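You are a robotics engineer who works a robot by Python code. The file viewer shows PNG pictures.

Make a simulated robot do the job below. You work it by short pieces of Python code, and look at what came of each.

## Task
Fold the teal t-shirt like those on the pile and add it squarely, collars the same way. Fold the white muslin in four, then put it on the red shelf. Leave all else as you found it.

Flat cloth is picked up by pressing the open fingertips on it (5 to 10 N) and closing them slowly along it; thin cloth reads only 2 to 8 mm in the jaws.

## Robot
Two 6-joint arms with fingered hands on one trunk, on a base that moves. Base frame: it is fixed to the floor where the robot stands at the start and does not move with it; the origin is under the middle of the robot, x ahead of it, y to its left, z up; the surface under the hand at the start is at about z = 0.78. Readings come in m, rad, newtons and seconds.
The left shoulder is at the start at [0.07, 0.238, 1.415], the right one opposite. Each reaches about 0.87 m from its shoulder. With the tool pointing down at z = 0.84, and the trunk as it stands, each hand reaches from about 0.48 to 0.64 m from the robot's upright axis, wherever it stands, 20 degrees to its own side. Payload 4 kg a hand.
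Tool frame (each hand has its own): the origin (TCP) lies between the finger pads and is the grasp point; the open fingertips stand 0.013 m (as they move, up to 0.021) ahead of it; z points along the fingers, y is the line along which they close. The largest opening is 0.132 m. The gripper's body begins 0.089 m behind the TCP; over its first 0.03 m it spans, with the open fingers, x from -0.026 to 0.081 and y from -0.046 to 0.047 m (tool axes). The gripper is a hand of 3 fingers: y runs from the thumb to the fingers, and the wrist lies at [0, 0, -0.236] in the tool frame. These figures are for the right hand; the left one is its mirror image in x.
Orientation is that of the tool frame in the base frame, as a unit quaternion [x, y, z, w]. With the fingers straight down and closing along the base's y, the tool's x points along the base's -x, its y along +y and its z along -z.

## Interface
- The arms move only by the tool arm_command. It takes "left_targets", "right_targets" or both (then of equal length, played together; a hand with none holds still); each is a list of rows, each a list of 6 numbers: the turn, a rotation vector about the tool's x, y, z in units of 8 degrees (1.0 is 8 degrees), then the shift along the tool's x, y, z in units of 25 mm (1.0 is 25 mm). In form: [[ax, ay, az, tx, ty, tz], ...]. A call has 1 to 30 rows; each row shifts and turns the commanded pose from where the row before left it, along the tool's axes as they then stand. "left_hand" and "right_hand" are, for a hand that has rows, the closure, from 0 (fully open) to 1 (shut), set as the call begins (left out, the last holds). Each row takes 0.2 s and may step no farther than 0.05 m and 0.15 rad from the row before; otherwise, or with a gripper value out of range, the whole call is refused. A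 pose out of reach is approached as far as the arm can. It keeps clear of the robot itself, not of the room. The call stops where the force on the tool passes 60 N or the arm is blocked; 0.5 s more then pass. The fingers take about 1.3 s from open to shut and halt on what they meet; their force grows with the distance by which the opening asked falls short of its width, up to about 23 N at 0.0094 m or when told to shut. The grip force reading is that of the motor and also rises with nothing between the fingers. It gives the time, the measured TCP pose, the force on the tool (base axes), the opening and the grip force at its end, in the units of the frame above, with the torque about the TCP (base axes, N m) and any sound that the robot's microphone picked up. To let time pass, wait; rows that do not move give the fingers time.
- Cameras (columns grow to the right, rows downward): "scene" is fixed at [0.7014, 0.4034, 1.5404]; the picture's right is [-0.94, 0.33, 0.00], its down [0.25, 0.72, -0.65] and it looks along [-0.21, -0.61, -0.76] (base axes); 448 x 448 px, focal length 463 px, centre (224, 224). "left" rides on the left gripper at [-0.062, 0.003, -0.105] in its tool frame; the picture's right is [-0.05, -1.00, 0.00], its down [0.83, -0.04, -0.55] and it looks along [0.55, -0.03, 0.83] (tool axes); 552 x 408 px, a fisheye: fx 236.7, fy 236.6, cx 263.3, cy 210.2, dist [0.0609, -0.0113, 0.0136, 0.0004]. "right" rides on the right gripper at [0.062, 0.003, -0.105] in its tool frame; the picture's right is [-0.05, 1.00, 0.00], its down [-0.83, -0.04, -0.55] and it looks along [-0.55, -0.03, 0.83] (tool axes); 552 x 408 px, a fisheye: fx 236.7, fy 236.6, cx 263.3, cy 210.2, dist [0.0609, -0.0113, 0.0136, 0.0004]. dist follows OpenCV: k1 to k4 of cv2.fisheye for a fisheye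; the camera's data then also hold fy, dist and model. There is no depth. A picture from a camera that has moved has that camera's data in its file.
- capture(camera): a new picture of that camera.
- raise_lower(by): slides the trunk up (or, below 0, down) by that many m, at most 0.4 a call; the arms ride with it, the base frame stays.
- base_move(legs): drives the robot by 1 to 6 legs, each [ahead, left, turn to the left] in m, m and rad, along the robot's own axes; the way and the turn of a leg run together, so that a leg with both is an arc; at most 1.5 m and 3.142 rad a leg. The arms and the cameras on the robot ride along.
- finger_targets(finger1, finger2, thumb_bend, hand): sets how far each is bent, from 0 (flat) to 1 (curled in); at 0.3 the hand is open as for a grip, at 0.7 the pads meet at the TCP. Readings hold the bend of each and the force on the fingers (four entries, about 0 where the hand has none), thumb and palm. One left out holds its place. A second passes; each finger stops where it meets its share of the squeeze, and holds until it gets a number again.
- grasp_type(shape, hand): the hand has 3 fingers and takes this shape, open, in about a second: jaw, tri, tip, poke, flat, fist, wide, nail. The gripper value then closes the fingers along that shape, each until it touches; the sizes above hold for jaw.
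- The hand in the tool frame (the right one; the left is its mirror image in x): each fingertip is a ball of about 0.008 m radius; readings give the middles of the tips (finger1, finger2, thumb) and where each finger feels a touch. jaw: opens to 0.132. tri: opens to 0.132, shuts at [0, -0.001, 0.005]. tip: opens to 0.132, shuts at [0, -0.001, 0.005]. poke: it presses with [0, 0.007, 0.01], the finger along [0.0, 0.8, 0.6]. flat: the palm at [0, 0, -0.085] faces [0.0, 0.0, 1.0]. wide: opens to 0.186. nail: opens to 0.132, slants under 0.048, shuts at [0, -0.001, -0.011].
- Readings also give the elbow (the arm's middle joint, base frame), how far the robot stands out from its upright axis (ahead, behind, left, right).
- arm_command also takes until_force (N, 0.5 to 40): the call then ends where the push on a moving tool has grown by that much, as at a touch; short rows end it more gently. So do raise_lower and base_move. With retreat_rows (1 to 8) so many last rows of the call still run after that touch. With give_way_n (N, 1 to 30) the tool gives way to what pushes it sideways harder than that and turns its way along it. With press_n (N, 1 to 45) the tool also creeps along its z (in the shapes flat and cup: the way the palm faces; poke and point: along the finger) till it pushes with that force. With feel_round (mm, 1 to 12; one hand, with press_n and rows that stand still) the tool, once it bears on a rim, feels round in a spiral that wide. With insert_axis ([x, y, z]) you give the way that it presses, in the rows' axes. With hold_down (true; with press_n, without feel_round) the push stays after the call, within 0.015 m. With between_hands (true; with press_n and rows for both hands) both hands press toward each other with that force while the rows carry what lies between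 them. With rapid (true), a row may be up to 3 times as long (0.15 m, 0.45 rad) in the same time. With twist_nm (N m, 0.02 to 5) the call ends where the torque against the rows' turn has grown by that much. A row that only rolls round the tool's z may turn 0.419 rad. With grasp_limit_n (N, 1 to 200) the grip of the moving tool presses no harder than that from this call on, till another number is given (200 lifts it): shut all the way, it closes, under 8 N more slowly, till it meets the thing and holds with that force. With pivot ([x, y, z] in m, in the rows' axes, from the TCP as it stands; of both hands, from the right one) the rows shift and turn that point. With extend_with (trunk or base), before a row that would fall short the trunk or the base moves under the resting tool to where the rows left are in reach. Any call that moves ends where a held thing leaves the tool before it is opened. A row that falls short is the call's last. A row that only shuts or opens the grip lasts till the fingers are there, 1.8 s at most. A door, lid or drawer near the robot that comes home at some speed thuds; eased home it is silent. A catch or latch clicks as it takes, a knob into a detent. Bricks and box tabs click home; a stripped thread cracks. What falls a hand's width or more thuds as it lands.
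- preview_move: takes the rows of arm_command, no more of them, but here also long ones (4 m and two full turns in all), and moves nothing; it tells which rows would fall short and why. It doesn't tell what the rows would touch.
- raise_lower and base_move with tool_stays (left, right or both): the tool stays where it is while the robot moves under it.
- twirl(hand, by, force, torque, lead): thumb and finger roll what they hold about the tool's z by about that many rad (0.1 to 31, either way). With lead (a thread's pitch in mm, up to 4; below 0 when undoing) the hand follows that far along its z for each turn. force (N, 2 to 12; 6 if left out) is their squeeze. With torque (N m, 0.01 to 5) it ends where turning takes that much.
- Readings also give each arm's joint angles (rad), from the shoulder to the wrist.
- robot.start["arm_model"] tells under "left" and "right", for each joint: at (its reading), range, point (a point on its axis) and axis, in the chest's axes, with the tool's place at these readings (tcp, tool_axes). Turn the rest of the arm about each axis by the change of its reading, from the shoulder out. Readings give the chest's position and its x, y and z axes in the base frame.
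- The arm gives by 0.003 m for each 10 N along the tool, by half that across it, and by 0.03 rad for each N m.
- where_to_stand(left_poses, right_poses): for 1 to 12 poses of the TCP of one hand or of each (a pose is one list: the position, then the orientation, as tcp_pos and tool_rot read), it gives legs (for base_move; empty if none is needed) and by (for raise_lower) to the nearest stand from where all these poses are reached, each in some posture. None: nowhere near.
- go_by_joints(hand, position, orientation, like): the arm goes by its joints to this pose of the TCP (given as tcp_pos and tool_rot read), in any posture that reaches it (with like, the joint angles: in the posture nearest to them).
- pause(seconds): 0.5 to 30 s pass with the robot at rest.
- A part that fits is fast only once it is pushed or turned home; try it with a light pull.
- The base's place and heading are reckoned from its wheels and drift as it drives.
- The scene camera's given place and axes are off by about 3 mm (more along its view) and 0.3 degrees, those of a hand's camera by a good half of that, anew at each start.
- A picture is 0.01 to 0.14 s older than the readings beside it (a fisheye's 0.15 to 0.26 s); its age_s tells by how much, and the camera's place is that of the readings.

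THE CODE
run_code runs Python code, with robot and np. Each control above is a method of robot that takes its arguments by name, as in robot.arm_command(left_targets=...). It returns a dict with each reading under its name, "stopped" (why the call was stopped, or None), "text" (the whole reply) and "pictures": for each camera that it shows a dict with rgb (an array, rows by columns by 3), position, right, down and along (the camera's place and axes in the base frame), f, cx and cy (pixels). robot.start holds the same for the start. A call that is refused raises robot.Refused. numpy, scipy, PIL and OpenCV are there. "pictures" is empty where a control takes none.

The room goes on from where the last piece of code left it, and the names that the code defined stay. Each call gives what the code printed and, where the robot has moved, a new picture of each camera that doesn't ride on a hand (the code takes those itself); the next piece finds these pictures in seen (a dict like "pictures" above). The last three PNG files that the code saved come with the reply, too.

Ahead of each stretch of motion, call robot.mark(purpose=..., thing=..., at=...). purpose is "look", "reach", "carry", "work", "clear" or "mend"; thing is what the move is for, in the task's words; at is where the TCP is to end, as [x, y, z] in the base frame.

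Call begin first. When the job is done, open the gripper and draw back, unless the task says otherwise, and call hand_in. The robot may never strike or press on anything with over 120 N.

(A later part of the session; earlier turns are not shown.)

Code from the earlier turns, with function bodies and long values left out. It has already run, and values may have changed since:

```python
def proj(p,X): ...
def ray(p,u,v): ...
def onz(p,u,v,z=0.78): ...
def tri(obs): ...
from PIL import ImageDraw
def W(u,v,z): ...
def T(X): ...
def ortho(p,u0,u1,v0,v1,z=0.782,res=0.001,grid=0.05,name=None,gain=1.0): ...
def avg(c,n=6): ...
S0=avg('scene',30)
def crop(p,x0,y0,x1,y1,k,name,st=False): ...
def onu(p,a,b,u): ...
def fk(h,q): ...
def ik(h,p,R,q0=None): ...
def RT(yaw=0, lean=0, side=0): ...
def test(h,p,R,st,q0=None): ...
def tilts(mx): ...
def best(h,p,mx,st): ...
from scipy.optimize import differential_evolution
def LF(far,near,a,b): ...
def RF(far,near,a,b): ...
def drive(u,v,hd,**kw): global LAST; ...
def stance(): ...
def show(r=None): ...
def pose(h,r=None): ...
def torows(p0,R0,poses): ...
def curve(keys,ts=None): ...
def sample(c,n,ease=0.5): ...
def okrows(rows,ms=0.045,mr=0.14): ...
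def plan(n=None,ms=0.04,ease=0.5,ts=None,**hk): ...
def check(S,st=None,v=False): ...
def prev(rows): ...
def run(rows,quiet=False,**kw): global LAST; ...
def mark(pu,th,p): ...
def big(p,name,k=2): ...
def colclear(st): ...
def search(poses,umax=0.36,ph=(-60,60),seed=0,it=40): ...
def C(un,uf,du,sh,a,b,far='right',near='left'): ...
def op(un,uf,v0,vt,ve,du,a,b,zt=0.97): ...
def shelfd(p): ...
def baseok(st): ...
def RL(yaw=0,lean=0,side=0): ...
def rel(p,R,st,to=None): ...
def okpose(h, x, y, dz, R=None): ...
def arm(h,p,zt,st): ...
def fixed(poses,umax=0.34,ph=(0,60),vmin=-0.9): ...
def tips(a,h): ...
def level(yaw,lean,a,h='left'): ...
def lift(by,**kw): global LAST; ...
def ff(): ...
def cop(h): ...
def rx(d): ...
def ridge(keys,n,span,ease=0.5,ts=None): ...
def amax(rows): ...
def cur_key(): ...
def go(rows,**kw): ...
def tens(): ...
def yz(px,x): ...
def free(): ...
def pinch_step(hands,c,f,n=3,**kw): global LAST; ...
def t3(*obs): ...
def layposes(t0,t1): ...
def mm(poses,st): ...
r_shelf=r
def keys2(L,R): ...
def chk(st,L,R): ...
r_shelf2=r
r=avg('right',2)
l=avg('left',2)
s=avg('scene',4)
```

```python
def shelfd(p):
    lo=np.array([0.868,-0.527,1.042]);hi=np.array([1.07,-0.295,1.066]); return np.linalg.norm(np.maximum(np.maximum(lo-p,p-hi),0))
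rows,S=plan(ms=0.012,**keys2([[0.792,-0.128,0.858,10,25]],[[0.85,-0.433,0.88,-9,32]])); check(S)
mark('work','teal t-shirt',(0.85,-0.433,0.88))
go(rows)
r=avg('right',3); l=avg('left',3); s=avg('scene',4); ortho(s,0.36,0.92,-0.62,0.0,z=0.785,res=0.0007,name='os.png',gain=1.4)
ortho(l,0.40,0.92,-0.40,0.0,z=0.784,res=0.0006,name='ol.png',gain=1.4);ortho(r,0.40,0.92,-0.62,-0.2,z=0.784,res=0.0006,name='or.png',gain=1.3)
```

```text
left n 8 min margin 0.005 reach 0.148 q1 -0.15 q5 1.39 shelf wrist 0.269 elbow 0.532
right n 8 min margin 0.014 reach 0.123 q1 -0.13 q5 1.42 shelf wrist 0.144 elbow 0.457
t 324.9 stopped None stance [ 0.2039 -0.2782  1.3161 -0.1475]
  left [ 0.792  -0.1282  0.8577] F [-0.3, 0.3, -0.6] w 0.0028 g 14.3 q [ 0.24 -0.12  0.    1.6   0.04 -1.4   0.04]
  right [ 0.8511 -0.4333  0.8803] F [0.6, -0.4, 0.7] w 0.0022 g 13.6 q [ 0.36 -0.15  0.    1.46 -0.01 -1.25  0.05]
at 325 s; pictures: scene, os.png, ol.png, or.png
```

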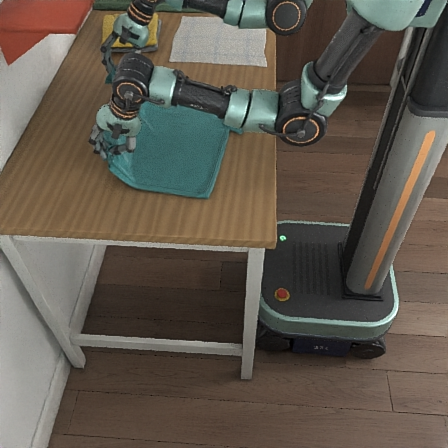

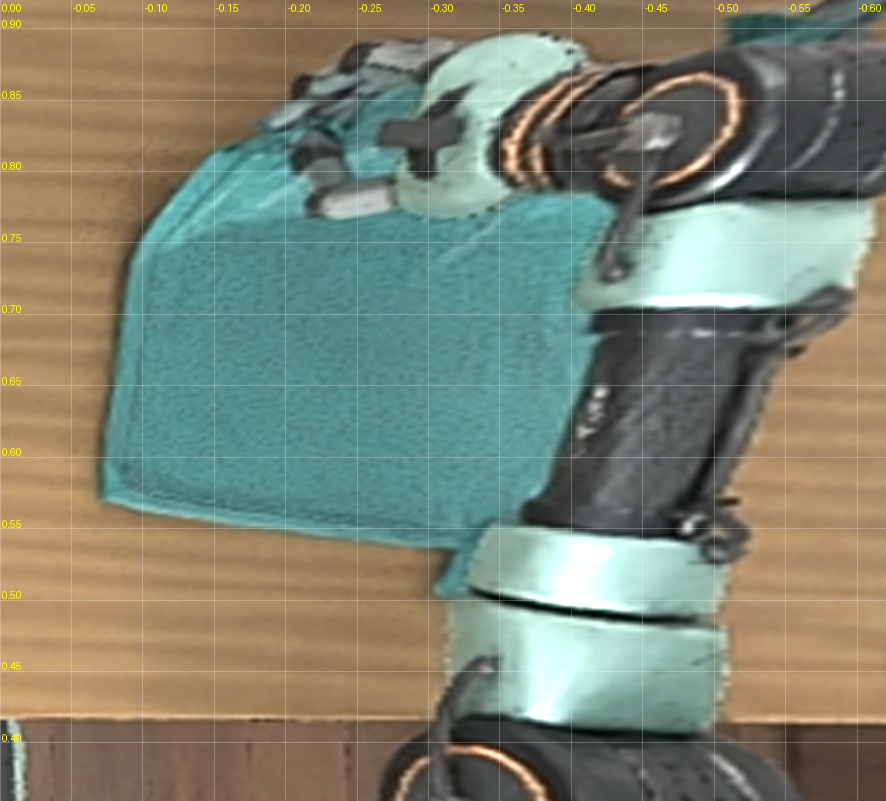

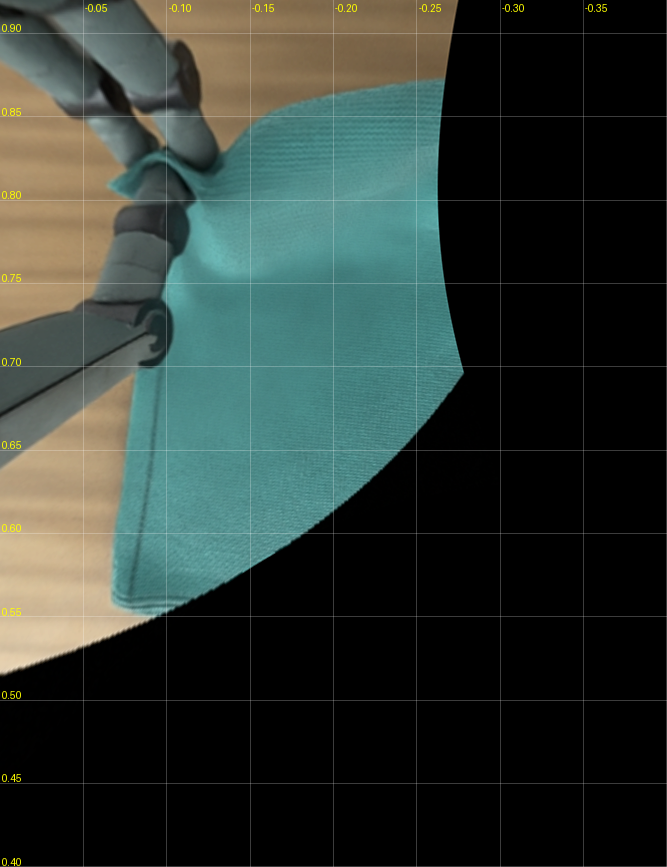

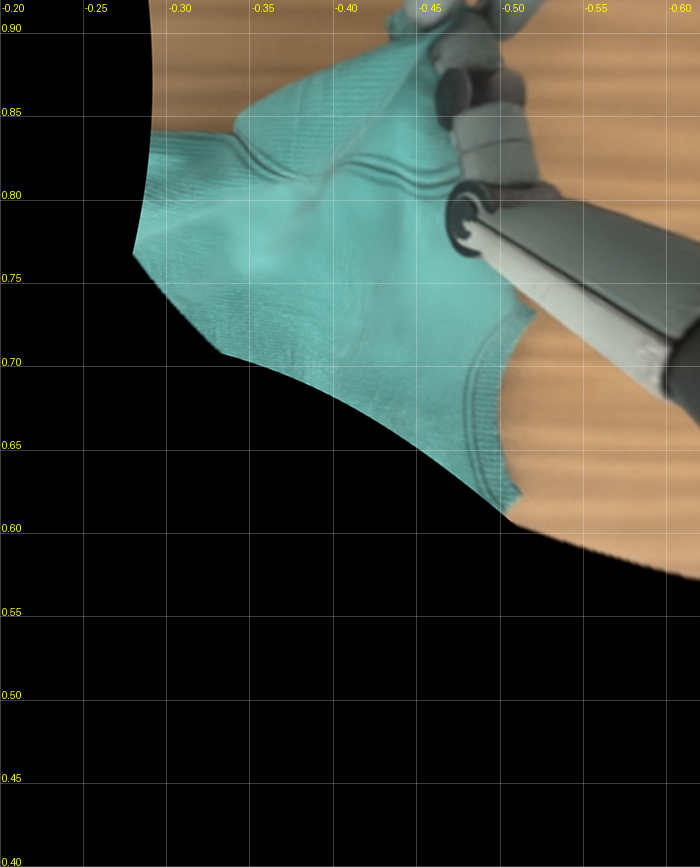

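```python
O=np.array([0.727,-0.088]); et=np.array([-0.113,-0.9936]); es=np.array([0.9936,-0.113])
def ST(s_,t_,h): p=O+s_*es+t_*et; return [p[0],p[1],0.784+h]
Lk=[ST(0.085,0.030,0.052)+[10,25,-2],ST(0.085,0.028,0.040)+[10,26,-4],ST(0.068,0.028,0.033)+[10,28,-6],ST(0.054,0.028,0.026)+[10,30,-6]]
Rk=[ST(0.135,0.331,0.092)+[-12,30,-4],ST(0.075,0.333,0.092)+[-15,27,-8],ST(0.015,0.332,0.066)+[-18,24,-12],ST(-0.022,0.329,0.028)+[-18,22,-15]]
rows,S=plan(n=18,ts=[0,0.22,0.48,0.75,1],**keys2(Lk,Rk)); check(S); prev(rows)
print([round(float(np.linalg.norm(a[0]-b[0])),3) for a,b in zip(S['left'],S['right'])])
print([round(arm('right',p,R[:,2],stance())['m'],3) for p,R in S['right']])
```

```text
left n 18 min margin 0.012 reach 0.117 q1 -0.14 q5 1.37 shelf wrist 0.262 elbow 0.522
right n 18 min margin -0.018 reach 0.123 q1 -0.24 q5 1.40 shelf wrist 0.144 elbow 0.457
right hand would fall short: row 7, 8, 9, 10, 12, 13, 14, 15, 16, 17, 18 (row 7: the arm would meet the robot's body; short by 0.016 m and 0.017 rad; the last pose is in reach with the trunk moved by 0.15 m; with extend_with the robot looks for a place from which the rows are in reach)
left fingertips at the last pose, as now bent (base frame): [[0.669, -0.43, 0.812], [0.681, -0.41, 0.808], [0.663, -0.414, 0.805]]
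right fingertips at the last pose, as now bent (base frame): [[0.467, -0.636, 0.814], [0.452, -0.653, 0.806], [0.451, -0.637, 0.808]]
[0.311, 0.31, 0.309, 0.308, 0.308, 0.307, 0.308, 0.308, 0.31, 0.311, 0.311, 0.31, 0.31, 0.31, 0.311, 0.311, 0.31, 0.31]
[np.float64(0.015), np.float64(0.015), np.float64(0.014), np.float64(0.013), np.float64(0.011), np.float64(0.009), np.float64(0.005), np.float64(0.002), np.float64(-0.001), np.float64(-0.003), np.float64(-0.005), np.float64(-0.007), np.float64(-0.009), np.float64(-0.012), np.float64(-0.014), np.float64(-0.016), np.float64(-0.017), np.float64(-0.018)]
at 325 s; pictures: scene
```

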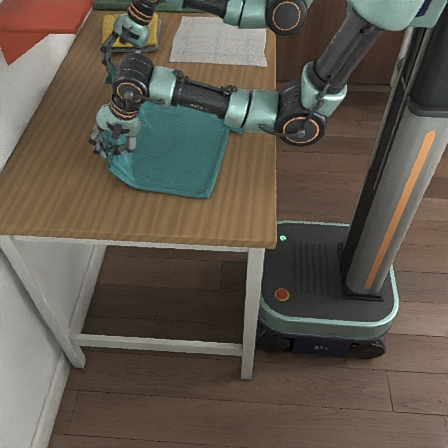

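```python
Rk=[ST(0.135,0.331,0.092)+[-13,30,0],ST(0.075,0.333,0.092)+[-17,27,0],ST(0.015,0.332,0.066)+[-20,24,0],ST(-0.022,0.329,0.028)+[-21,22,0]]
rows,S=plan(n=18,ts=[0,0.22,0.48,0.75,1],**keys2(Lk,Rk)); check(S)
mark('work','teal t-shirt',Rk[-1][:3])
go(rows); ff()
r=avg('right',3); l=avg('left',3); s=avg('scene',4); ortho(s,0.40,0.92,-0.62,0.0,z=0.786,res=0.0007,name='os.png',gain=1.4)
big(l,'l.png'); big(r,'r.png')
```

```text
left n 18 min margin 0.012 reach 0.117 q1 -0.14 q5 1.37 shelf wrist 0.262 elbow 0.522
right n 18 min margin 0.017 reach 0.123 q1 -0.13 q5 1.43 shelf wrist 0.144 elbow 0.457
t 329.1 stopped None stance [ 0.2039 -0.2782  1.3161 -0.1475]
  left [ 0.7783 -0.1216  0.8104] F [0.3, 0.0, -0.2] w 0.0028 g 14.2 q [ 0.14 -0.08  0.    1.55  0.13 -1.18 -0.08]
  right [ 0.6673 -0.4117  0.8114] F [0.8, -0.9, 0.9] w 0.0022 g 13.8 q [-0.12 -0.13  0.    1.85  0.24 -1.34  0.02]
  left fingers [0.0, 0.1, 0.0, 0.0, 0.0, 0.0] tips [[-0.0117, 0.006, 0.004], [0.0116, 0.007, 0.0051], [0.0004, -0.0069, 0.0018]] tipz [0.8119 0.8076 0.8054]
  right fingers [0.1, 0.1, 0.1, 0.0, 0.0, 0.1] tips [[0.0122, 0.008, 0.0044], [-0.0124, 0.0062, 0.0051], [0.0003, -0.0035, 0.0017]] tipz [0.8148 0.8047 0.8088]
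at 329 s; pictures: scene, os.png, l.png, r.png
```

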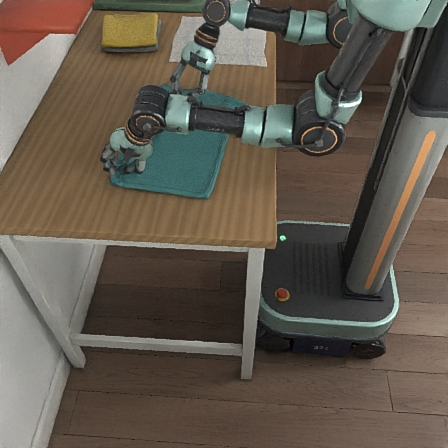

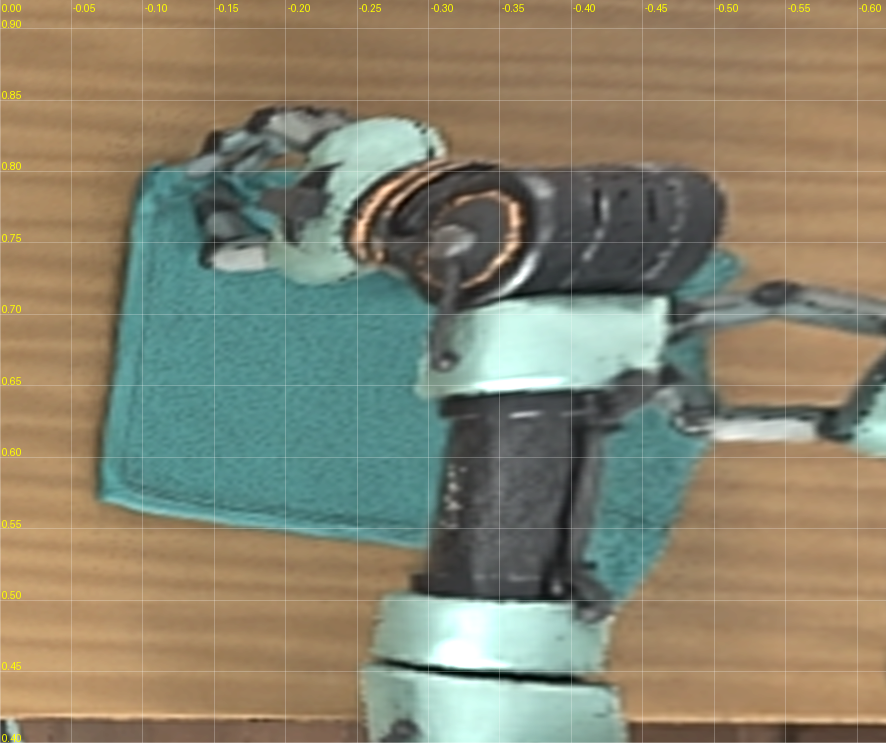

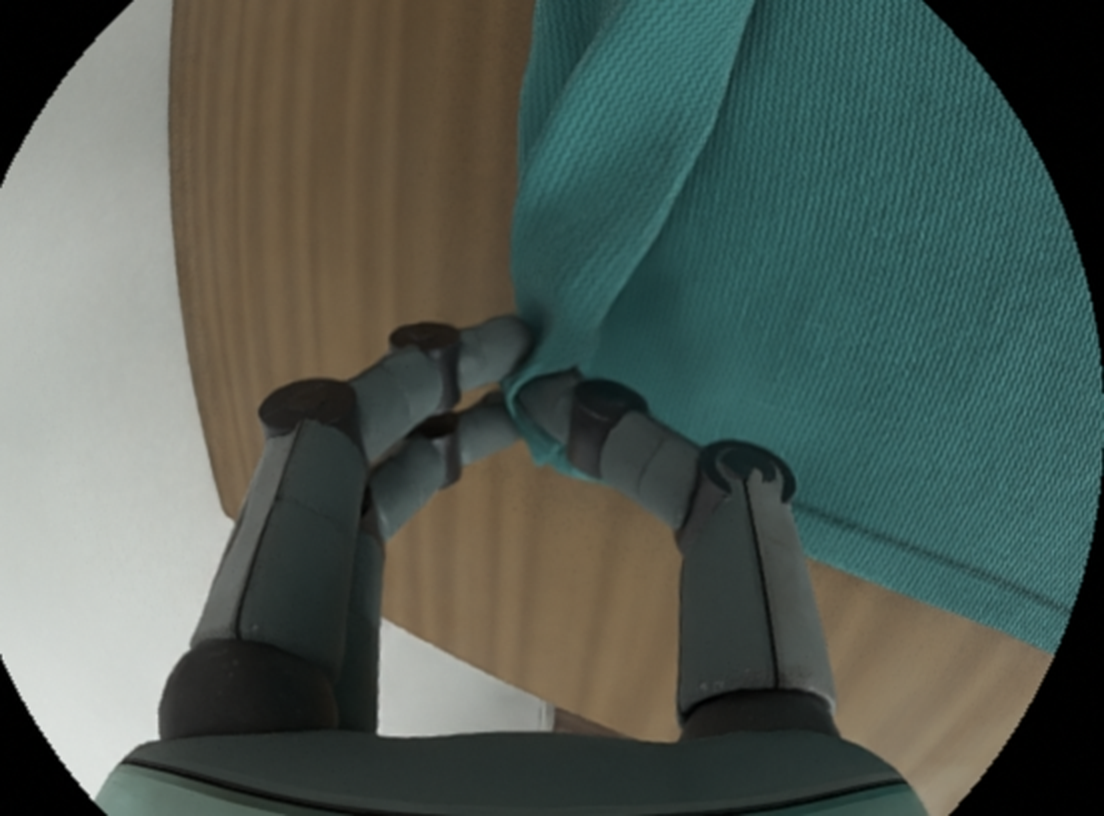

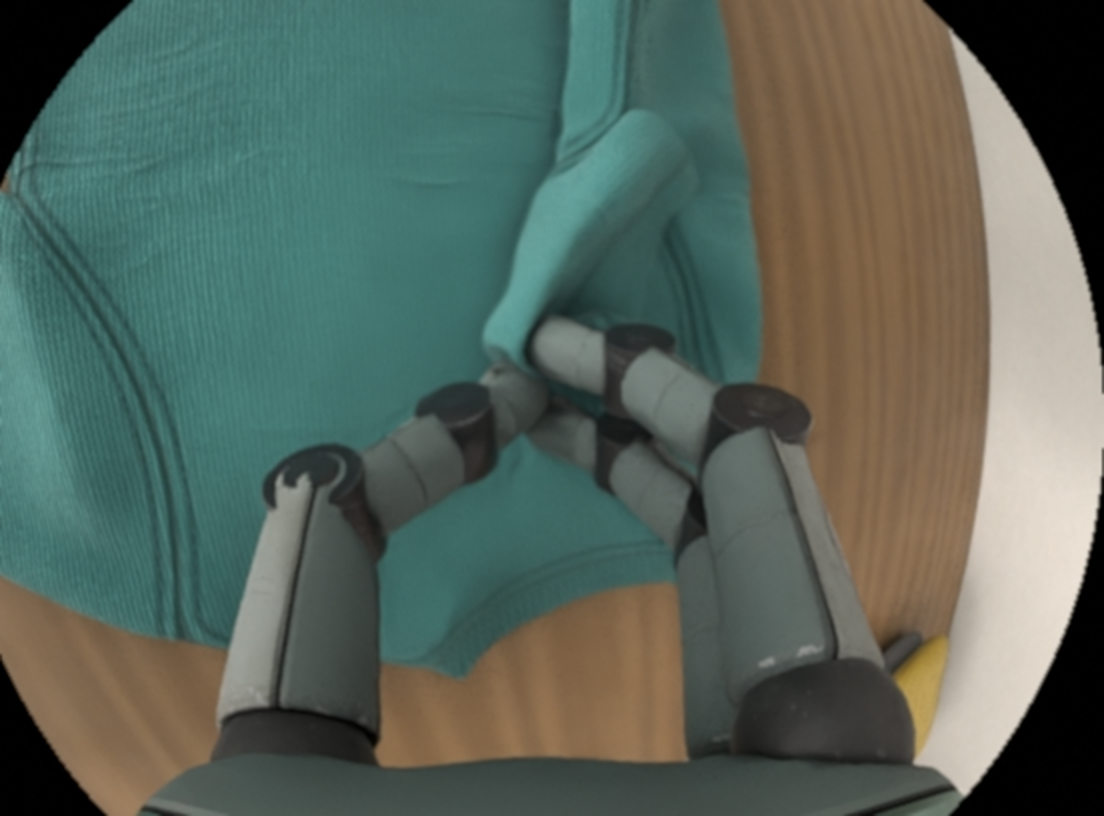

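```python
def ov(im,u1,v1,res,lines,name):
    d=ImageDraw.Draw(im)
    for L in lines: d.line([((v1-p[1])/res,(u1-p[0])/res) for p in L],fill=(255,0,0),width=1)
    im.save(name)
LN=lambda:[[ST(x,-0.01,0),ST(x,0.45,0)] for x in (-0.089,0,0.089)]
ov(ortho(l,0.52,0.88,-0.40,-0.03,z=0.79,res=0.0005,gain=1.4),0.88,-0.03,0.0005,LN(),'ol.png')
ov(ortho(r,0.42,0.86,-0.58,-0.2,z=0.79,res=0.0005,gain=1.3),0.86,-0.2,0.0005,LN(),'or.png')
```

```text
at 329 s; pictures: ol.png, or.png
```

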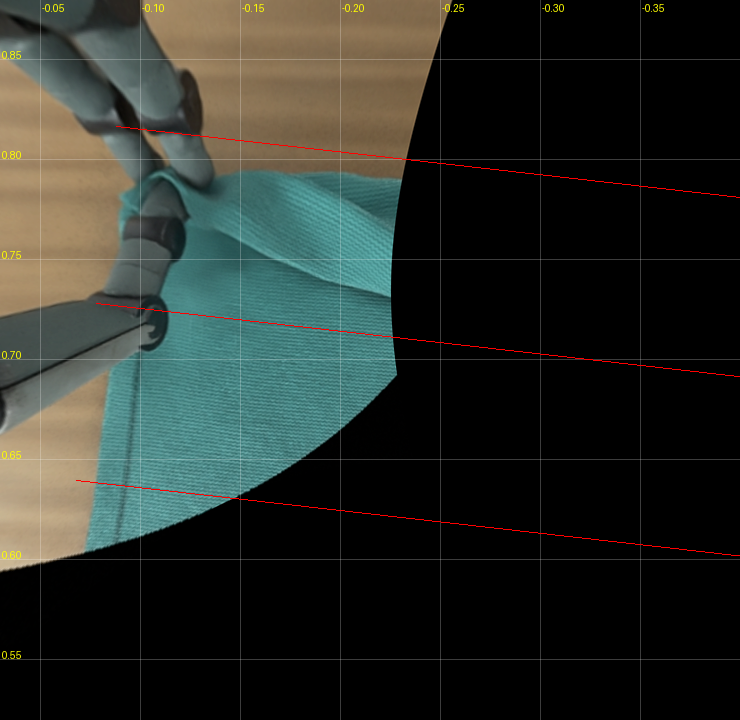

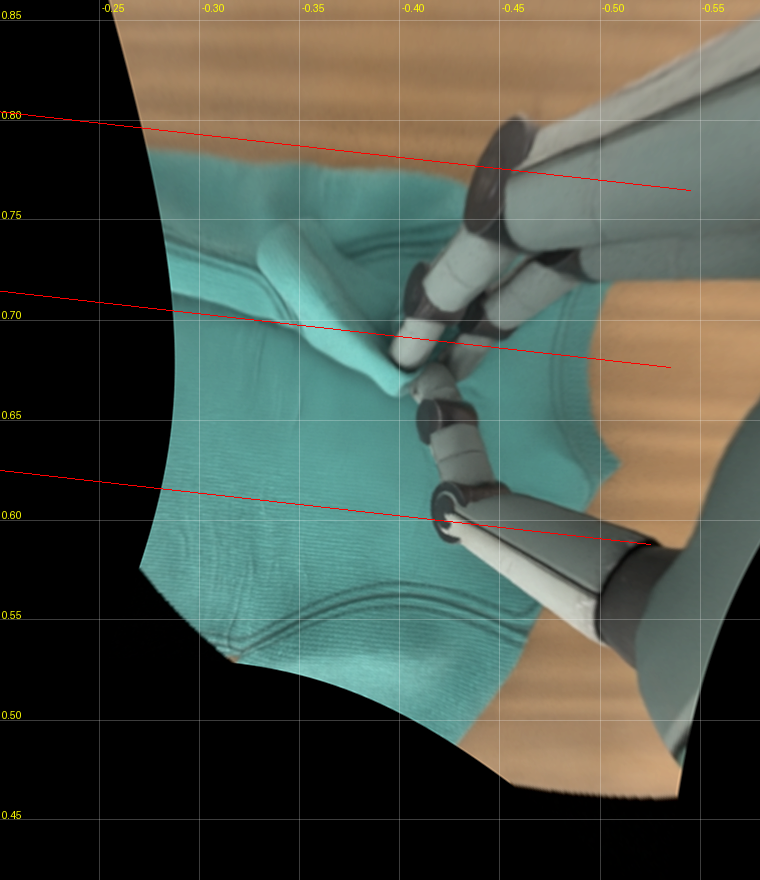

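```python
pl,Rl=pose('left'); pr,Rr=pose('right')
rows,S=plan(n=6,left=[(pl+[0.002,0,0.008],RL(-96,8,20))],right=[(pr+[0,0,0.008],RL(-90,-20,16))]); check(S)
mark('clear','teal t-shirt',pl+[0,0,0.008])
go(rows,left_hand=0.62,right_hand=0.62); ff()
r=avg('right',3); l=avg('left',3); s=avg('scene',4); ov(ortho(s,0.40,0.92,-0.62,0.0,z=0.786,res=0.0007,gain=1.4),0.92,0,0.0007,LN(),'os.png')
big(l,'l.png'); big(r,'r.png')
```

```text
left n 6 min margin 0.024 reach 0.123 q1 -0.11 q5 1.39 shelf wrist 0.269 elbow 0.530
right n 6 min margin 0.019 reach 0.201 q1 -0.10 q5 1.50 shelf wrist 0.266 elbow 0.582
t 331.0 stopped None stance [ 0.2039 -0.2782  1.3161 -0.1475]
  left [ 0.7798 -0.121   0.8183] F [-0.1, 0.4, -0.5] w 0.0502 g 0.1 q [ 0.26 -0.09  0.    1.48  0.08 -1.39 -0.07]
  right [ 0.6672 -0.4116  0.819 ] F [0.6, -0.7, 0.5] w 0.0502 g 0.0 q [-0.05 -0.12  0.    1.83  0.22 -1.5   0.04]
  left fingers [0.1, 0.1, 0.0, 0.0, 0.0, 0.0] tips [[-0.0118, 0.033, 0.0044], [0.0124, 0.0328, 0.0052], [-0.0001, -0.0343, 0.0041]] tipz [0.8273 0.8231 0.8026]
  right fingers [0.0, 0.0, 0.0, 0.0, 0.1, 0.0] tips [[0.0123, 0.0338, 0.0051], [-0.0113, 0.033, 0.0053], [-0.0004, -0.0345, 0.0038]] tipz [0.8274 0.8189 0.8064]
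at 331 s; pictures: scene, os.png, l.png, r.png
```

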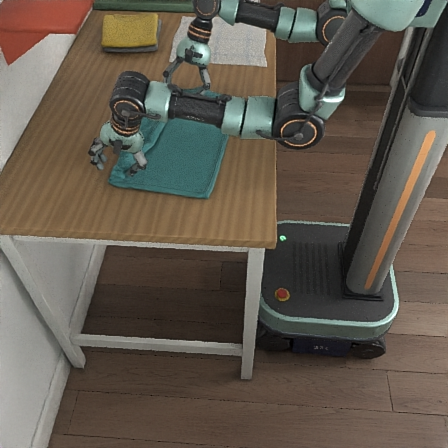

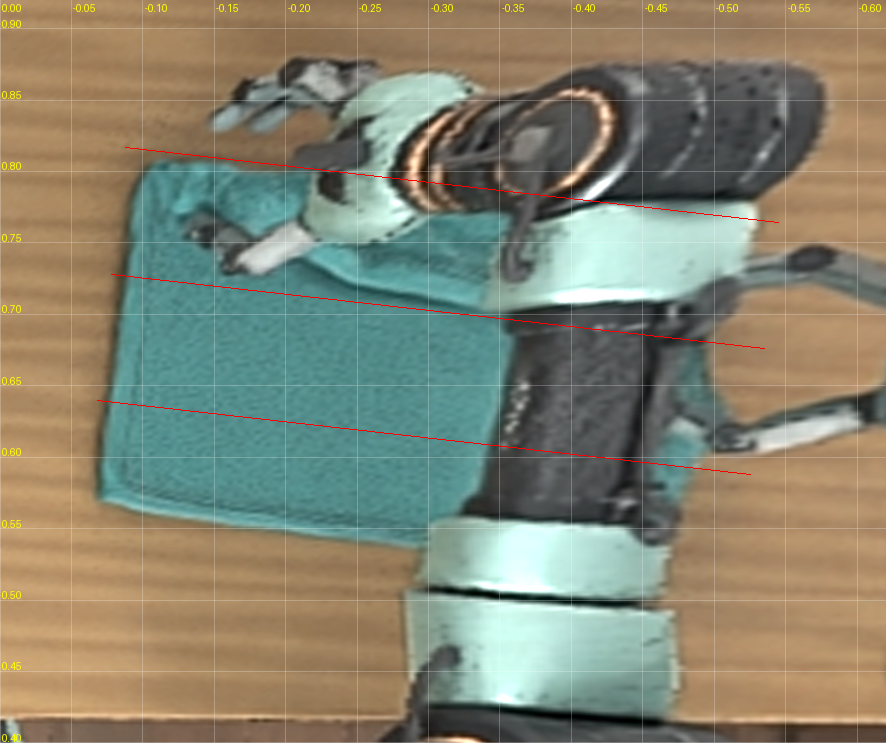

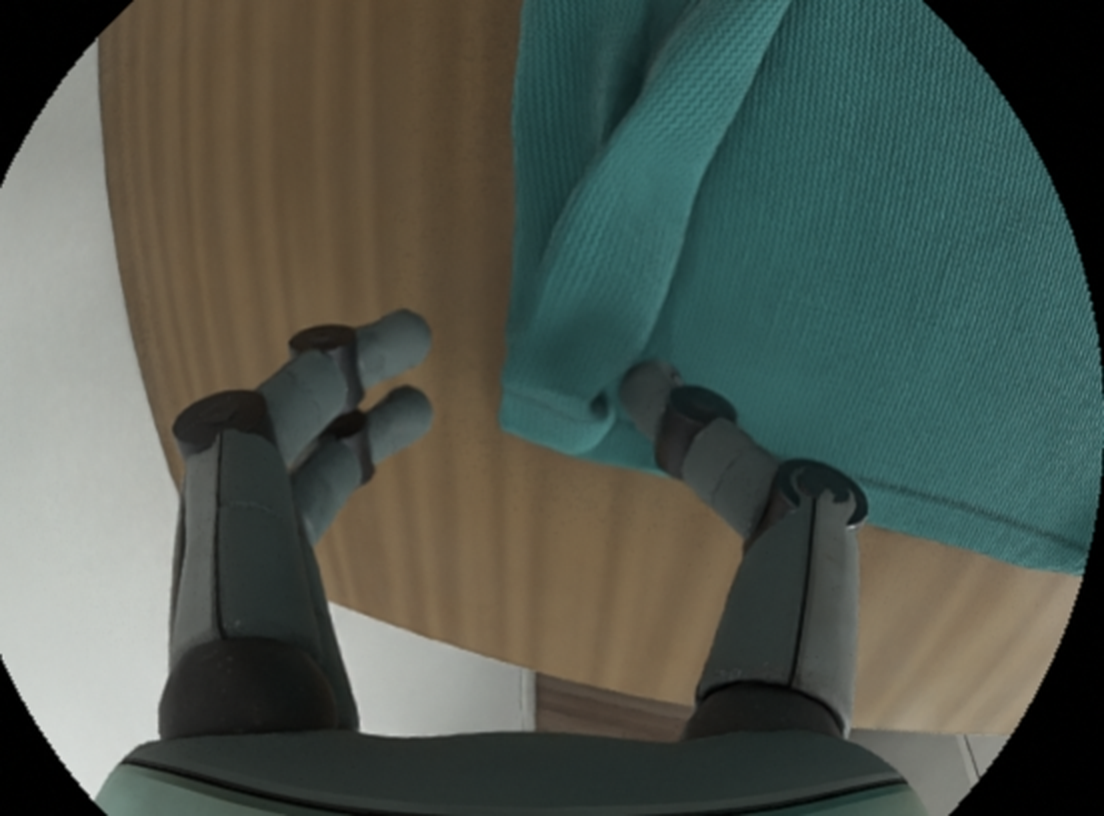

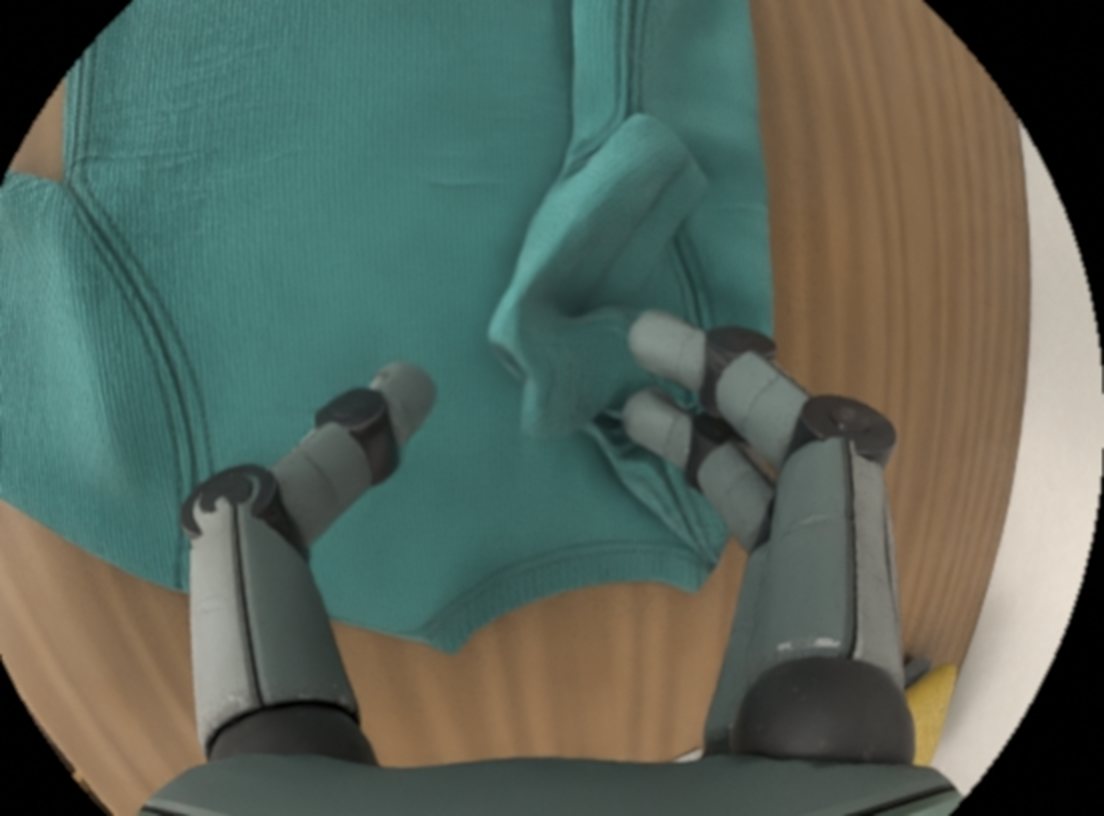

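```python
pL0=np.array([0.584,-0.097,0.795]); pR0=np.array([0.49,-0.385,0.795])
pL1=np.array(ST(-0.052,0.028,0.026)); pR1=np.array(ST(0.03,0.315,0.032))
poses=[('left',pL0,RL(-96)),('right',pR0,RL(-122)),('left',pL0+[0,0,0.06],RL(-96,5)),('right',pR0+[0,0,0.06],RL(-115,-5)),('left',pL1,RL(-96,5,-10)),('right',pR1,RL(-80,-5,0))]
print(pL1,pR1)
st=fixed(poses,ph=(-30,30),vmin=-0.6)
st=fixed(poses[:4],ph=(-30,30),vmin=-0.6)
st=fixed(poses[4:],ph=(-1,1),vmin=-0.6)
r_=differential_evolution(lambda st:-mm(poses,st),[(-0.15,0.3),(-0.6,0),(1.15,1.47),(-30,30)],seed=0,maxiter=60,polish=False); print(r_.x,r_.fun,[round(arm(h,p,R[:,2],r_.x)['m'],3) for h,p,R in poses])
```

```text
[ 0.6722 -0.1099  0.81  ] [ 0.7212 -0.4044  0.816 ]
[ 0.1679 -0.226   1.4696 -1.3897] [-0.019 -0.019 -0.013 -0.015 -0.017 -0.02   0.078 -0.001  0.274]
[  0.0001  -0.058    1.3475 -19.3995] [0.029 0.029 0.029 0.029 0.281 0.108 0.404]
[ 0.128  -0.2719  1.2924  0.9509] [0.046 0.046 0.078 0.059 0.315]
[ 0.1817 -0.207   1.4699 -4.782 ] 0.01945191070802737 [np.float64(-0.019), np.float64(-0.019), np.float64(-0.013), np.float64(-0.015), np.float64(0.0), np.float64(-0.019)]
at 331 s; pictures: none, as the robot has not moved
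```

```python
def carry(p,st0,st1): return rel(p,np.eye(3),np.array(st0),np.array(st1))[0]
def obj(x):
    s0=np.array(x[:4]); s1=np.array([x[4],x[5],x[2],x[6]])
    a=np.array(ST(-0.118,0.028,0.036)); b=np.array(ST(-0.135,0.318,0.085))
    a1=carry(a,s0,s1); b1=carry(b,s0,s1)
    e=np.linalg.norm(a1-np.array(ST(-0.066,0.028,0.036)))+np.linalg.norm(b1-np.array(ST(-0.025,0.318,0.085)))
    m=min(mm(poses[:4]+[('left',a,RL(-96,5)),('right',b,RL(-110,-8))],s0),mm(poses[4:],s1),baseok(s1),0.025)
    return -m+0.5*max(0,e-0.01)+0.0003*abs(x[3])
r_=differential_evolution(obj,[(-0.15,0.2),(-0.4,0.05),(1.25,1.47),(-25,5),(-0.1,0.3),(-0.4,0.05),(-25,15)],seed=0,maxiter=150,polish=False,tol=1e-4); x=r_.x; print(np.round(x,3),r_.fun)
s0=np.array(x[:4]); s1=np.array([x[4],x[5],x[2],x[6]])
print([round(arm(h,p,R[:,2],s0)['m'],3) for h,p,R in poses[:4]],[round(arm(h,p,R[:,2],s1)['m'],3) for h,p,R in poses[4:]],baseok(s0),baseok(s1))
```

```text
[  0.11   -0.161   1.47  -10.226   0.187  -0.255  -0.041] 0.005876508161370015
[np.float64(-0.003), np.float64(-0.003), np.float64(0.003), np.float64(0.002)] [np.float64(-0.003), np.float64(-0.003)] 0.00535415286999856 -0.00026980814668934455
at 331 s; pictures: none, as the robot has not moved
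```

```python
P0=[('left',pL0,RL(-96)),('right',pR0,RL(-115)),('left',pL0+[0,0,0.06],RL(-96,6)),('right',pR0+[0,0,0.06],RL(-110,-6))]
P1=[('left',pL1,RL(-96,10,-10)),('right',pR1,RL(-85,-10,0))]
def parts(x):
    s0=np.array(x[:4]); s1=np.array([x[4],x[5],x[2],x[6]])
    a=np.array(ST(-0.125,0.028,0.036)); b=np.array(ST(-0.16,0.318,0.075))
    Ra,Rb_=RL(-96,10),RL(-110,-10)
    a1,Ra1=rel(a,Ra,s0,s1); b1,Rb1=rel(b,Rb_,s0,s1)
    sa,ta=(a1[:2]-O)@es,(a1[:2]-O)@et; sb,tb=(b1[:2]-O)@es,(b1[:2]-O)@et
    e=max(0,sa+0.055)+abs(ta-0.028)+abs(tb-0.318)+max(0,sb+0.02)
    ms=[arm(h,p,R[:,2],s0)['m'] for h,p,R in P0+[('left',a,Ra),('right',b,Rb_)]]+[arm(h,p,R[:,2],s1)['m'] for h,p,R in P1]+[baseok(s1)+0.02]
    return ms,e,(sa,ta,sb,tb)
def obj(x):
    ms,e,_=parts(x); return -min(min(ms),0.025)+0.5*max(0,e-0.012)+0.0002*abs(x[3])
for seed in (0,1):
    r_=differential_evolution(obj,[(-0.15,0.2),(-0.4,0.05),(1.25,1.47),(-25,5),(-0.1,0.3),(-0.4,0.05),(-25,15)],seed=seed,maxiter=200,polish=False,tol=1e-4); x=r_.x; print(np.round(x,3),r_.fun)
    ms,e,q=parts(x); print(np.round(ms,3),e,np.round(q,3))
```

```text
[  0.096  -0.141   1.469 -12.493   0.194  -0.256  -0.249] 0.0007971773690505209
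[0.002 0.002 0.011 0.011 0.037 0.027 0.002 0.002 0.019] 0.011882019624879683 [-0.046  0.028 -0.018  0.319]
[ -0.018  -0.101   1.253 -13.119   0.075  -0.254   0.353] -0.009737607696585007
[0.012 0.013 0.028 0.012 0.056 0.036 0.012 0.012 0.106] 0.012018264752036564 [-0.048  0.028 -0.015  0.318]
at 331 s; pictures: none, as the robot has not moved
```

```python
s0=np.array([-0.018,-0.105,1.262,-13.0])
HL=(pL0+[0,0,0.062],RL(-96,6)); HR=(pR0+[0,-0.005,0.062],RL(-112,-6))
a=rel(*HL,s0); b=rel(*HR,s0); print(np.round(a[0],3),np.round(b[0],3))
pl,Rl=pose('left'); pr,Rr=pose('right')
rows,S=plan(ms=0.03,left=[(pl+[0.0,0,0.045],RL(-93,8,14)),a],right=[(pr+[0.008,-0.004,0.045],RL(-92,-17,12)),b]); check(S)
mark('reach','teal t-shirt',HL[0])
go(rows,left_hand=0.68,right_hand=0.66)
drive(s0[0],s0[1],s0[3])
s=avg('scene',4)
lift(s0[2]-stance()[2])
l=avg('left',3); r=avg('right',3)
ov(ortho(s,0.40,0.92,-0.62,0.0,z=0.786,res=0.0007,gain=1.4),0.92,0,0.0007,LN(),'os.png')
ov(ortho(l,0.48,0.76,-0.28,0.0,z=0.786,res=0.0004,grid=0.02,gain=1.4),0.76,0,0.0004,LN(),'ol.png');ov(ortho(r,0.40,0.70,-0.54,-0.24,z=0.785,res=0.0004,grid=0.02,gain=1.3),0.70,-0.24,0.0004,LN(),'or.png')
```

```text
[ 0.789 -0.137  0.911] [ 0.763 -0.443  0.911]
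left n 7 min margin 0.017 reach 0.092 q1 -0.16 q5 1.87 shelf wrist 0.216 elbow 0.440
right n 7 min margin 0.005 reach 0.119 q1 -0.15 q5 1.94 shelf wrist 0.135 elbow 0.413
Traceback (most recent call last):
  File "code126", line 7, in <module>
    go(rows,left_hand=0.68,right_hand=0.66)
    ~~^^^^^^^^^^^^^^^^^^^^^^^^^^^^^^^^^^^^^
  File "code41", line 4, in go
    assert t.startswith('every'),t[:500]
           ~~~~~~~~~~~~^^^^^^^^^
AssertionError: right hand would fall short: row 4, 5 (row 4: the arm would meet the robot's body; short by 0.02 m and 0.052 rad; another posture of the arm reaches the last pose; with extend_with the robot looks for a place from which the rows are in reach)
left fingertips at the last pose, as now bent (base frame): [[0.701, -0.456, 0.907], [0.708, -0.433, 0.905], [0.64, -0.426, 0.907]]
right fingertips at the last pose, as now bent (base frame): [[0.564, -0.713, 0.907], [0.551, -0.733, 0.905], [0.5, -0.687, 0
at 331 s; pictures: scene
```

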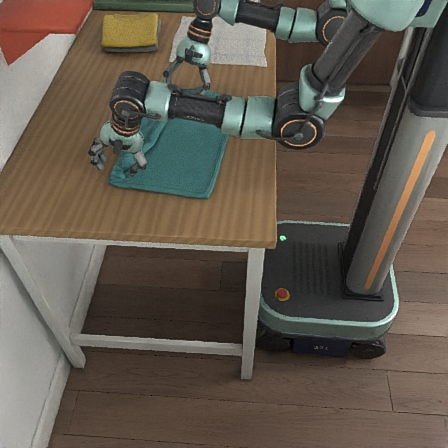

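```python
rows,S=plan(ms=0.03,ts=[0,0.4,1],left=[(pl+[0.0,0,0.045],RL(-93,8,14)),a],right=[(pr+[0.02,-0.02,0.045],RL(-92,-19,10)),b]); check(S)
go(rows,left_hand=0.68,right_hand=0.66)
drive(s0[0],s0[1],s0[3])
s=avg('scene',4)
lift(s0[2]-stance()[2])
l=avg('left',3); r=avg('right',3)
ov(ortho(s,0.40,0.92,-0.62,0.0,z=0.786,res=0.0007,gain=1.4),0.92,0,0.0007,LN(),'os.png')
ov(ortho(l,0.48,0.76,-0.28,0.0,z=0.786,res=0.0004,grid=0.02,gain=1.4),0.76,0,0.0004,LN(),'ol.png');ov(ortho(r,0.40,0.70,-0.54,-0.24,z=0.785,res=0.0004,grid=0.02,gain=1.3),0.70,-0.24,0.0004,LN(),'or.png')
```

```text
left n 6 min margin 0.017 reach 0.092 q1 -0.16 q5 1.87 shelf wrist 0.216 elbow 0.440
right n 6 min margin 0.017 reach 0.119 q1 -0.12 q5 1.93 shelf wrist 0.135 elbow 0.413
t 332.8 stopped None stance [ 0.2039 -0.2782  1.3161 -0.1475]
  left [ 0.7895 -0.1371  0.9113] F [0.0, -0.1, -0.1] w 0.0412 g 0.1 q [ 0.61 -0.15  0.    1.29 -0.02 -1.89  0.21]
  right [ 0.7626 -0.4429  0.9113] F [0.6, -0.6, 1.0] w 0.0462 g 0.0 q [ 0.52 -0.14  0.    1.44 -0.03 -1.94  0.21]
t 335.4 stopped None stance [ -0.0106  -0.1151   1.3161 -12.638 ]
  left [ 0.5951 -0.1031  0.9105] F [0.2, 0.3, -0.2] w 0.0412 g 0.0 q [ 0.61 -0.15  0.    1.29 -0.02 -1.88  0.2 ]
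  right [ 0.5027 -0.3956  0.9106] F [0.4, -1.0, 0.9] w 0.0462 g 0.0 q [ 0.52 -0.14  0.    1.44 -0.03 -1.94  0.21]
t 336.6 stopped None stance [ -0.0105  -0.1149   1.2622 -12.638 ]
  left [ 0.5949 -0.1027  0.8576] F [0.0, 0.2, -0.6] w 0.0412 g 0.1 q [ 0.61 -0.15  0.    1.29 -0.02 -1.89  0.2 ]
  right [ 0.5027 -0.3957  0.8577] F [0.3, -0.7, 1.5] w 0.0462 g 0.0 q [ 0.52 -0.14  0.    1.44 -0.03 -1.94  0.21]
at 337 s; pictures: scene, os.png, ol.png, or.png
```

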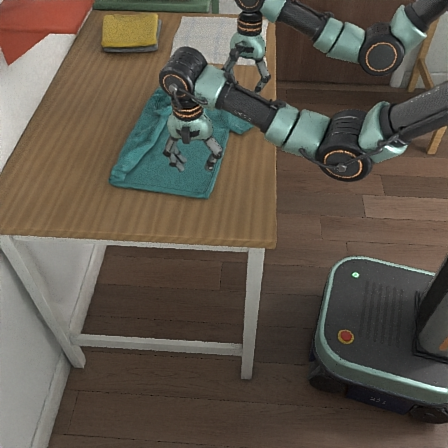

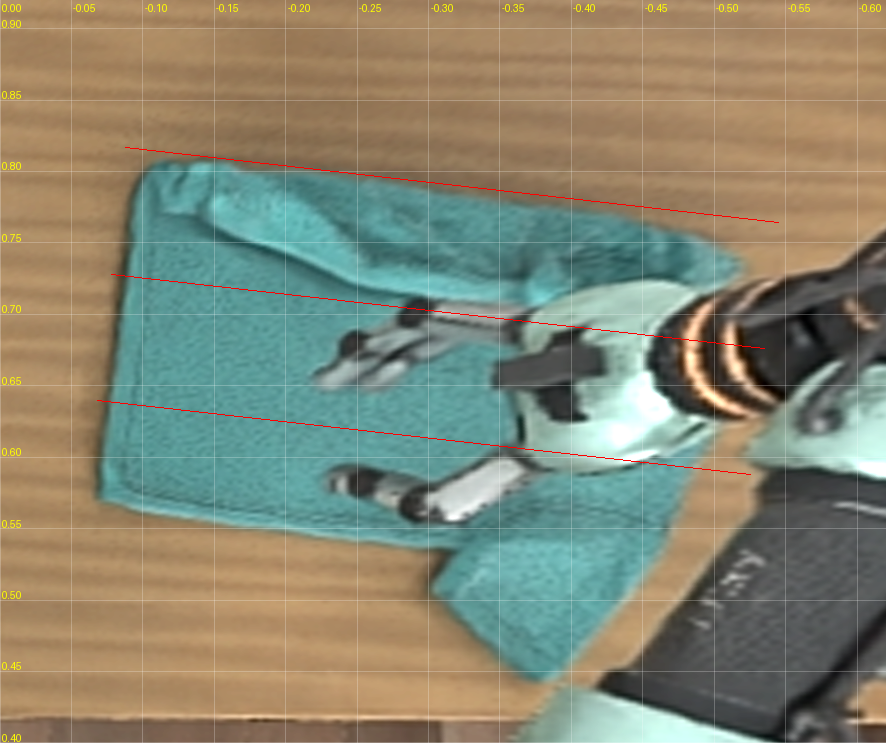

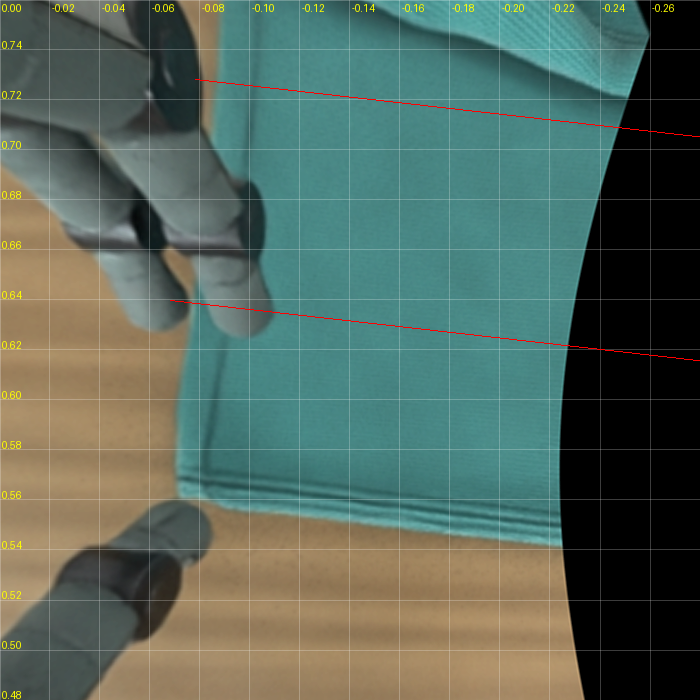

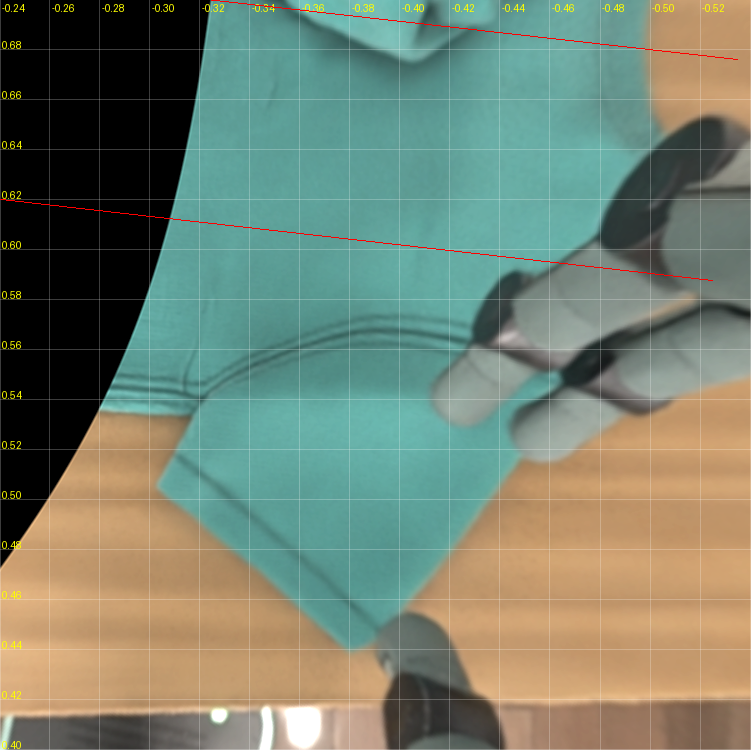

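```python
PL=np.array([0.5795,-0.0965,0.797]); PR=np.array([0.477,-0.379,0.797])
for ln in (0,3,5):
    P=[('left',PL,RL(-96,ln)),('right',PR,RL(-122,-ln))]
    print(ln,[[round(arm(h,p,R[:,2],stance()+[0,0,dz,0])['m'],3) for h,p,R in P] for dz in (0,0.05,0.1)])
for ln in (0,3):
    rows,S=plan(ms=0.02,left=[(PL+[0,0,0.025],RL(-96,ln+2)),(PL,RL(-96,ln))],right=[(PR+[0,0,0.025],RL(-120,-ln-3)),(PR,RL(-122,-ln))]); check(S); prev(rows)
```

```text
0 [[np.float64(0.007), np.float64(-0.014)], [np.float64(0.016), np.float64(-0.009)], [np.float64(0.021), np.float64(0.002)]]
3 [[np.float64(0.017), np.float64(-0.006)], [np.float64(0.026), np.float64(0.001)], [np.float64(0.024), np.float64(0.01)]]
5 [[np.float64(0.024), np.float64(0.001)], [np.float64(0.033), np.float64(0.008)], [np.float64(0.025), np.float64(0.016)]]
left n 5 min margin 0.007 reach 0.077 q1 -0.20 q5 1.86 shelf wrist 0.350 elbow 0.648
right n 5 min margin -0.014 reach 0.112 q1 -0.21 q5 1.93 shelf wrist 0.383 elbow 0.683
right hand would fall short: row 3, 4, 5 (row 3: the arm would meet the robot's body; short by 0.009 m and 0.035 rad; the last pose is in reach with the trunk moved by 0.1 m; with extend_with the robot looks for a place from which the rows are in reach)
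left fingertips at the last pose, as now bent (base frame): [[0.515, -0.34, 0.79], [0.526, -0.319, 0.791], [0.469, -0.301, 0.792]]
right fingertips at the last pose, as now bent (base frame): [[0.318, -0.553, 0.791], [0.298, -0.566, 0.791], [0.272, -0.509, 0.792]]
left n 5 min margin 0.017 reach 0.080 q1 -0.17 q5 1.86 shelf wrist 0.352 elbow 0.649
right n 5 min margin -0.006 reach 0.117 q1 -0.19 q5 1.92 shelf wrist 0.385 elbow 0.684
right hand would fall short: row 4, 5 (row 4: the arm would meet the robot's body; short by 0.009 m and 0.017 rad; the last pose is in reach with the trunk moved by 0.1 m; with extend_with the robot looks for a place from which the rows are in reach)
left fingertips at the last pose, as now bent (base frame): [[0.514, -0.34, 0.791], [0.526, -0.319, 0.791], [0.469, -0.301, 0.792]]
right fingertips at the last pose, as now bent (base frame): [[0.318, -0.553, 0.792], [0.298, -0.566, 0.791], [0.272, -0.509, 0.792]]
at 337 s; pictures: scene
```

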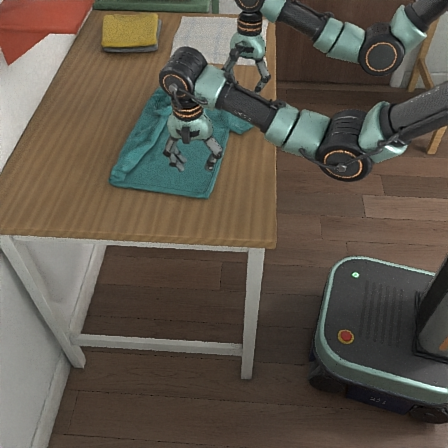

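```python
P=[('left',PL,RL(-96,0)),('right',PR,RL(-122,0)),('left',PL+[0,0,0.04],RL(-96,3)),('right',PR+[0,0,0.04],RL(-122,-3))]
c=stance()
def o(x):
    st=np.array([x[0],x[1],c[2],x[2]]); return -min(mm(P,st),0.018)+0.02*np.hypot(x[0]-c[0],x[1]-c[1])+0.0001*abs(x[2]-c[3])
r_=differential_evolution(o,[(-0.12,0.05),(-0.2,0.05),(-25,-5)],seed=0,tol=1e-5,maxiter=200,polish=False); x=r_.x; st=np.array([x[0],x[1],c[2],x[2]]); print(st,[round(arm(h,p,R[:,2],st)['m'],3) for h,p,R in P])
```

```text
[ -0.0328  -0.0944   1.2622 -12.6378] [np.float64(0.018), np.float64(0.018), np.float64(0.022), np.float64(0.023)]
at 337 s; pictures: none, as the robot has not moved
```

```python
mark('reach','teal t-shirt',PL)
drive(-0.037,-0.091,-12.64)
rows,S=plan(ms=0.02,left=[(PL+[0,0,0.025],RL(-96,2)),(PL,RL(-96,0))],right=[(PR+[0,0,0.025],RL(-121,-2)),(PR,RL(-124,0))]); check(S)
go(rows,left_hand=0.68,right_hand=0.66); ff()
l=avg('left',3); r=avg('right',3); big(l,'l.png'); big(r,'r.png')
```

```text
t 338.1 stopped None stance [ -0.0375  -0.0901   1.2622 -12.6953]
  left [ 0.5679 -0.078   0.8569] F [-0.1, 0.1, -0.7] w 0.0412 g 0.1 q [ 0.61 -0.15  0.    1.29 -0.02 -1.88  0.2 ]
  right [ 0.4759 -0.3706  0.8569] F [0.3, -1.2, 1.2] w 0.0462 g 0.0 q [ 0.52 -0.14  0.    1.44 -0.03 -1.94  0.21]
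left n 5 min margin 0.022 reach 0.045 q1 -0.21 q5 1.83 shelf wrist 0.350 elbow 0.662
right n 5 min margin 0.022 reach 0.086 q1 -0.15 q5 1.91 shelf wrist 0.391 elbow 0.701
t 339.7 stopped None stance [ -0.0373  -0.0902   1.2622 -12.6953]
  left [ 0.5797 -0.097   0.7973] F [0.0, 0.5, 0.4] w 0.0412 g 0.1 q [ 0.66 -0.21  0.    1.   -0.16 -1.67  0.23]
  right [ 0.4769 -0.3792  0.7969] F [0.4, -0.6, 1.8] w 0.0462 g 0.1 q [ 0.5  -0.16  0.    1.27 -0.14 -1.77  0.42]
  left fingers [0.1, 0.0, 0.0, 0.0, 0.0, 0.1] tips [[-0.012, 0.0286, 0.0061], [0.0112, 0.0292, 0.006], [-0.0003, -0.0296, 0.0038]] tipz [0.7913 0.7914 0.7934]
  right fingers [0.0, 0.0, 0.0, 0.0, 0.0, 0.0] tips [[0.0116, 0.0304, 0.0052], [-0.0124, 0.0304, 0.0047], [-0.0004, -0.0316, 0.0039]] tipz [0.7917 0.7922 0.793 ]
at 340 s; pictures: scene, l.png, r.png
```

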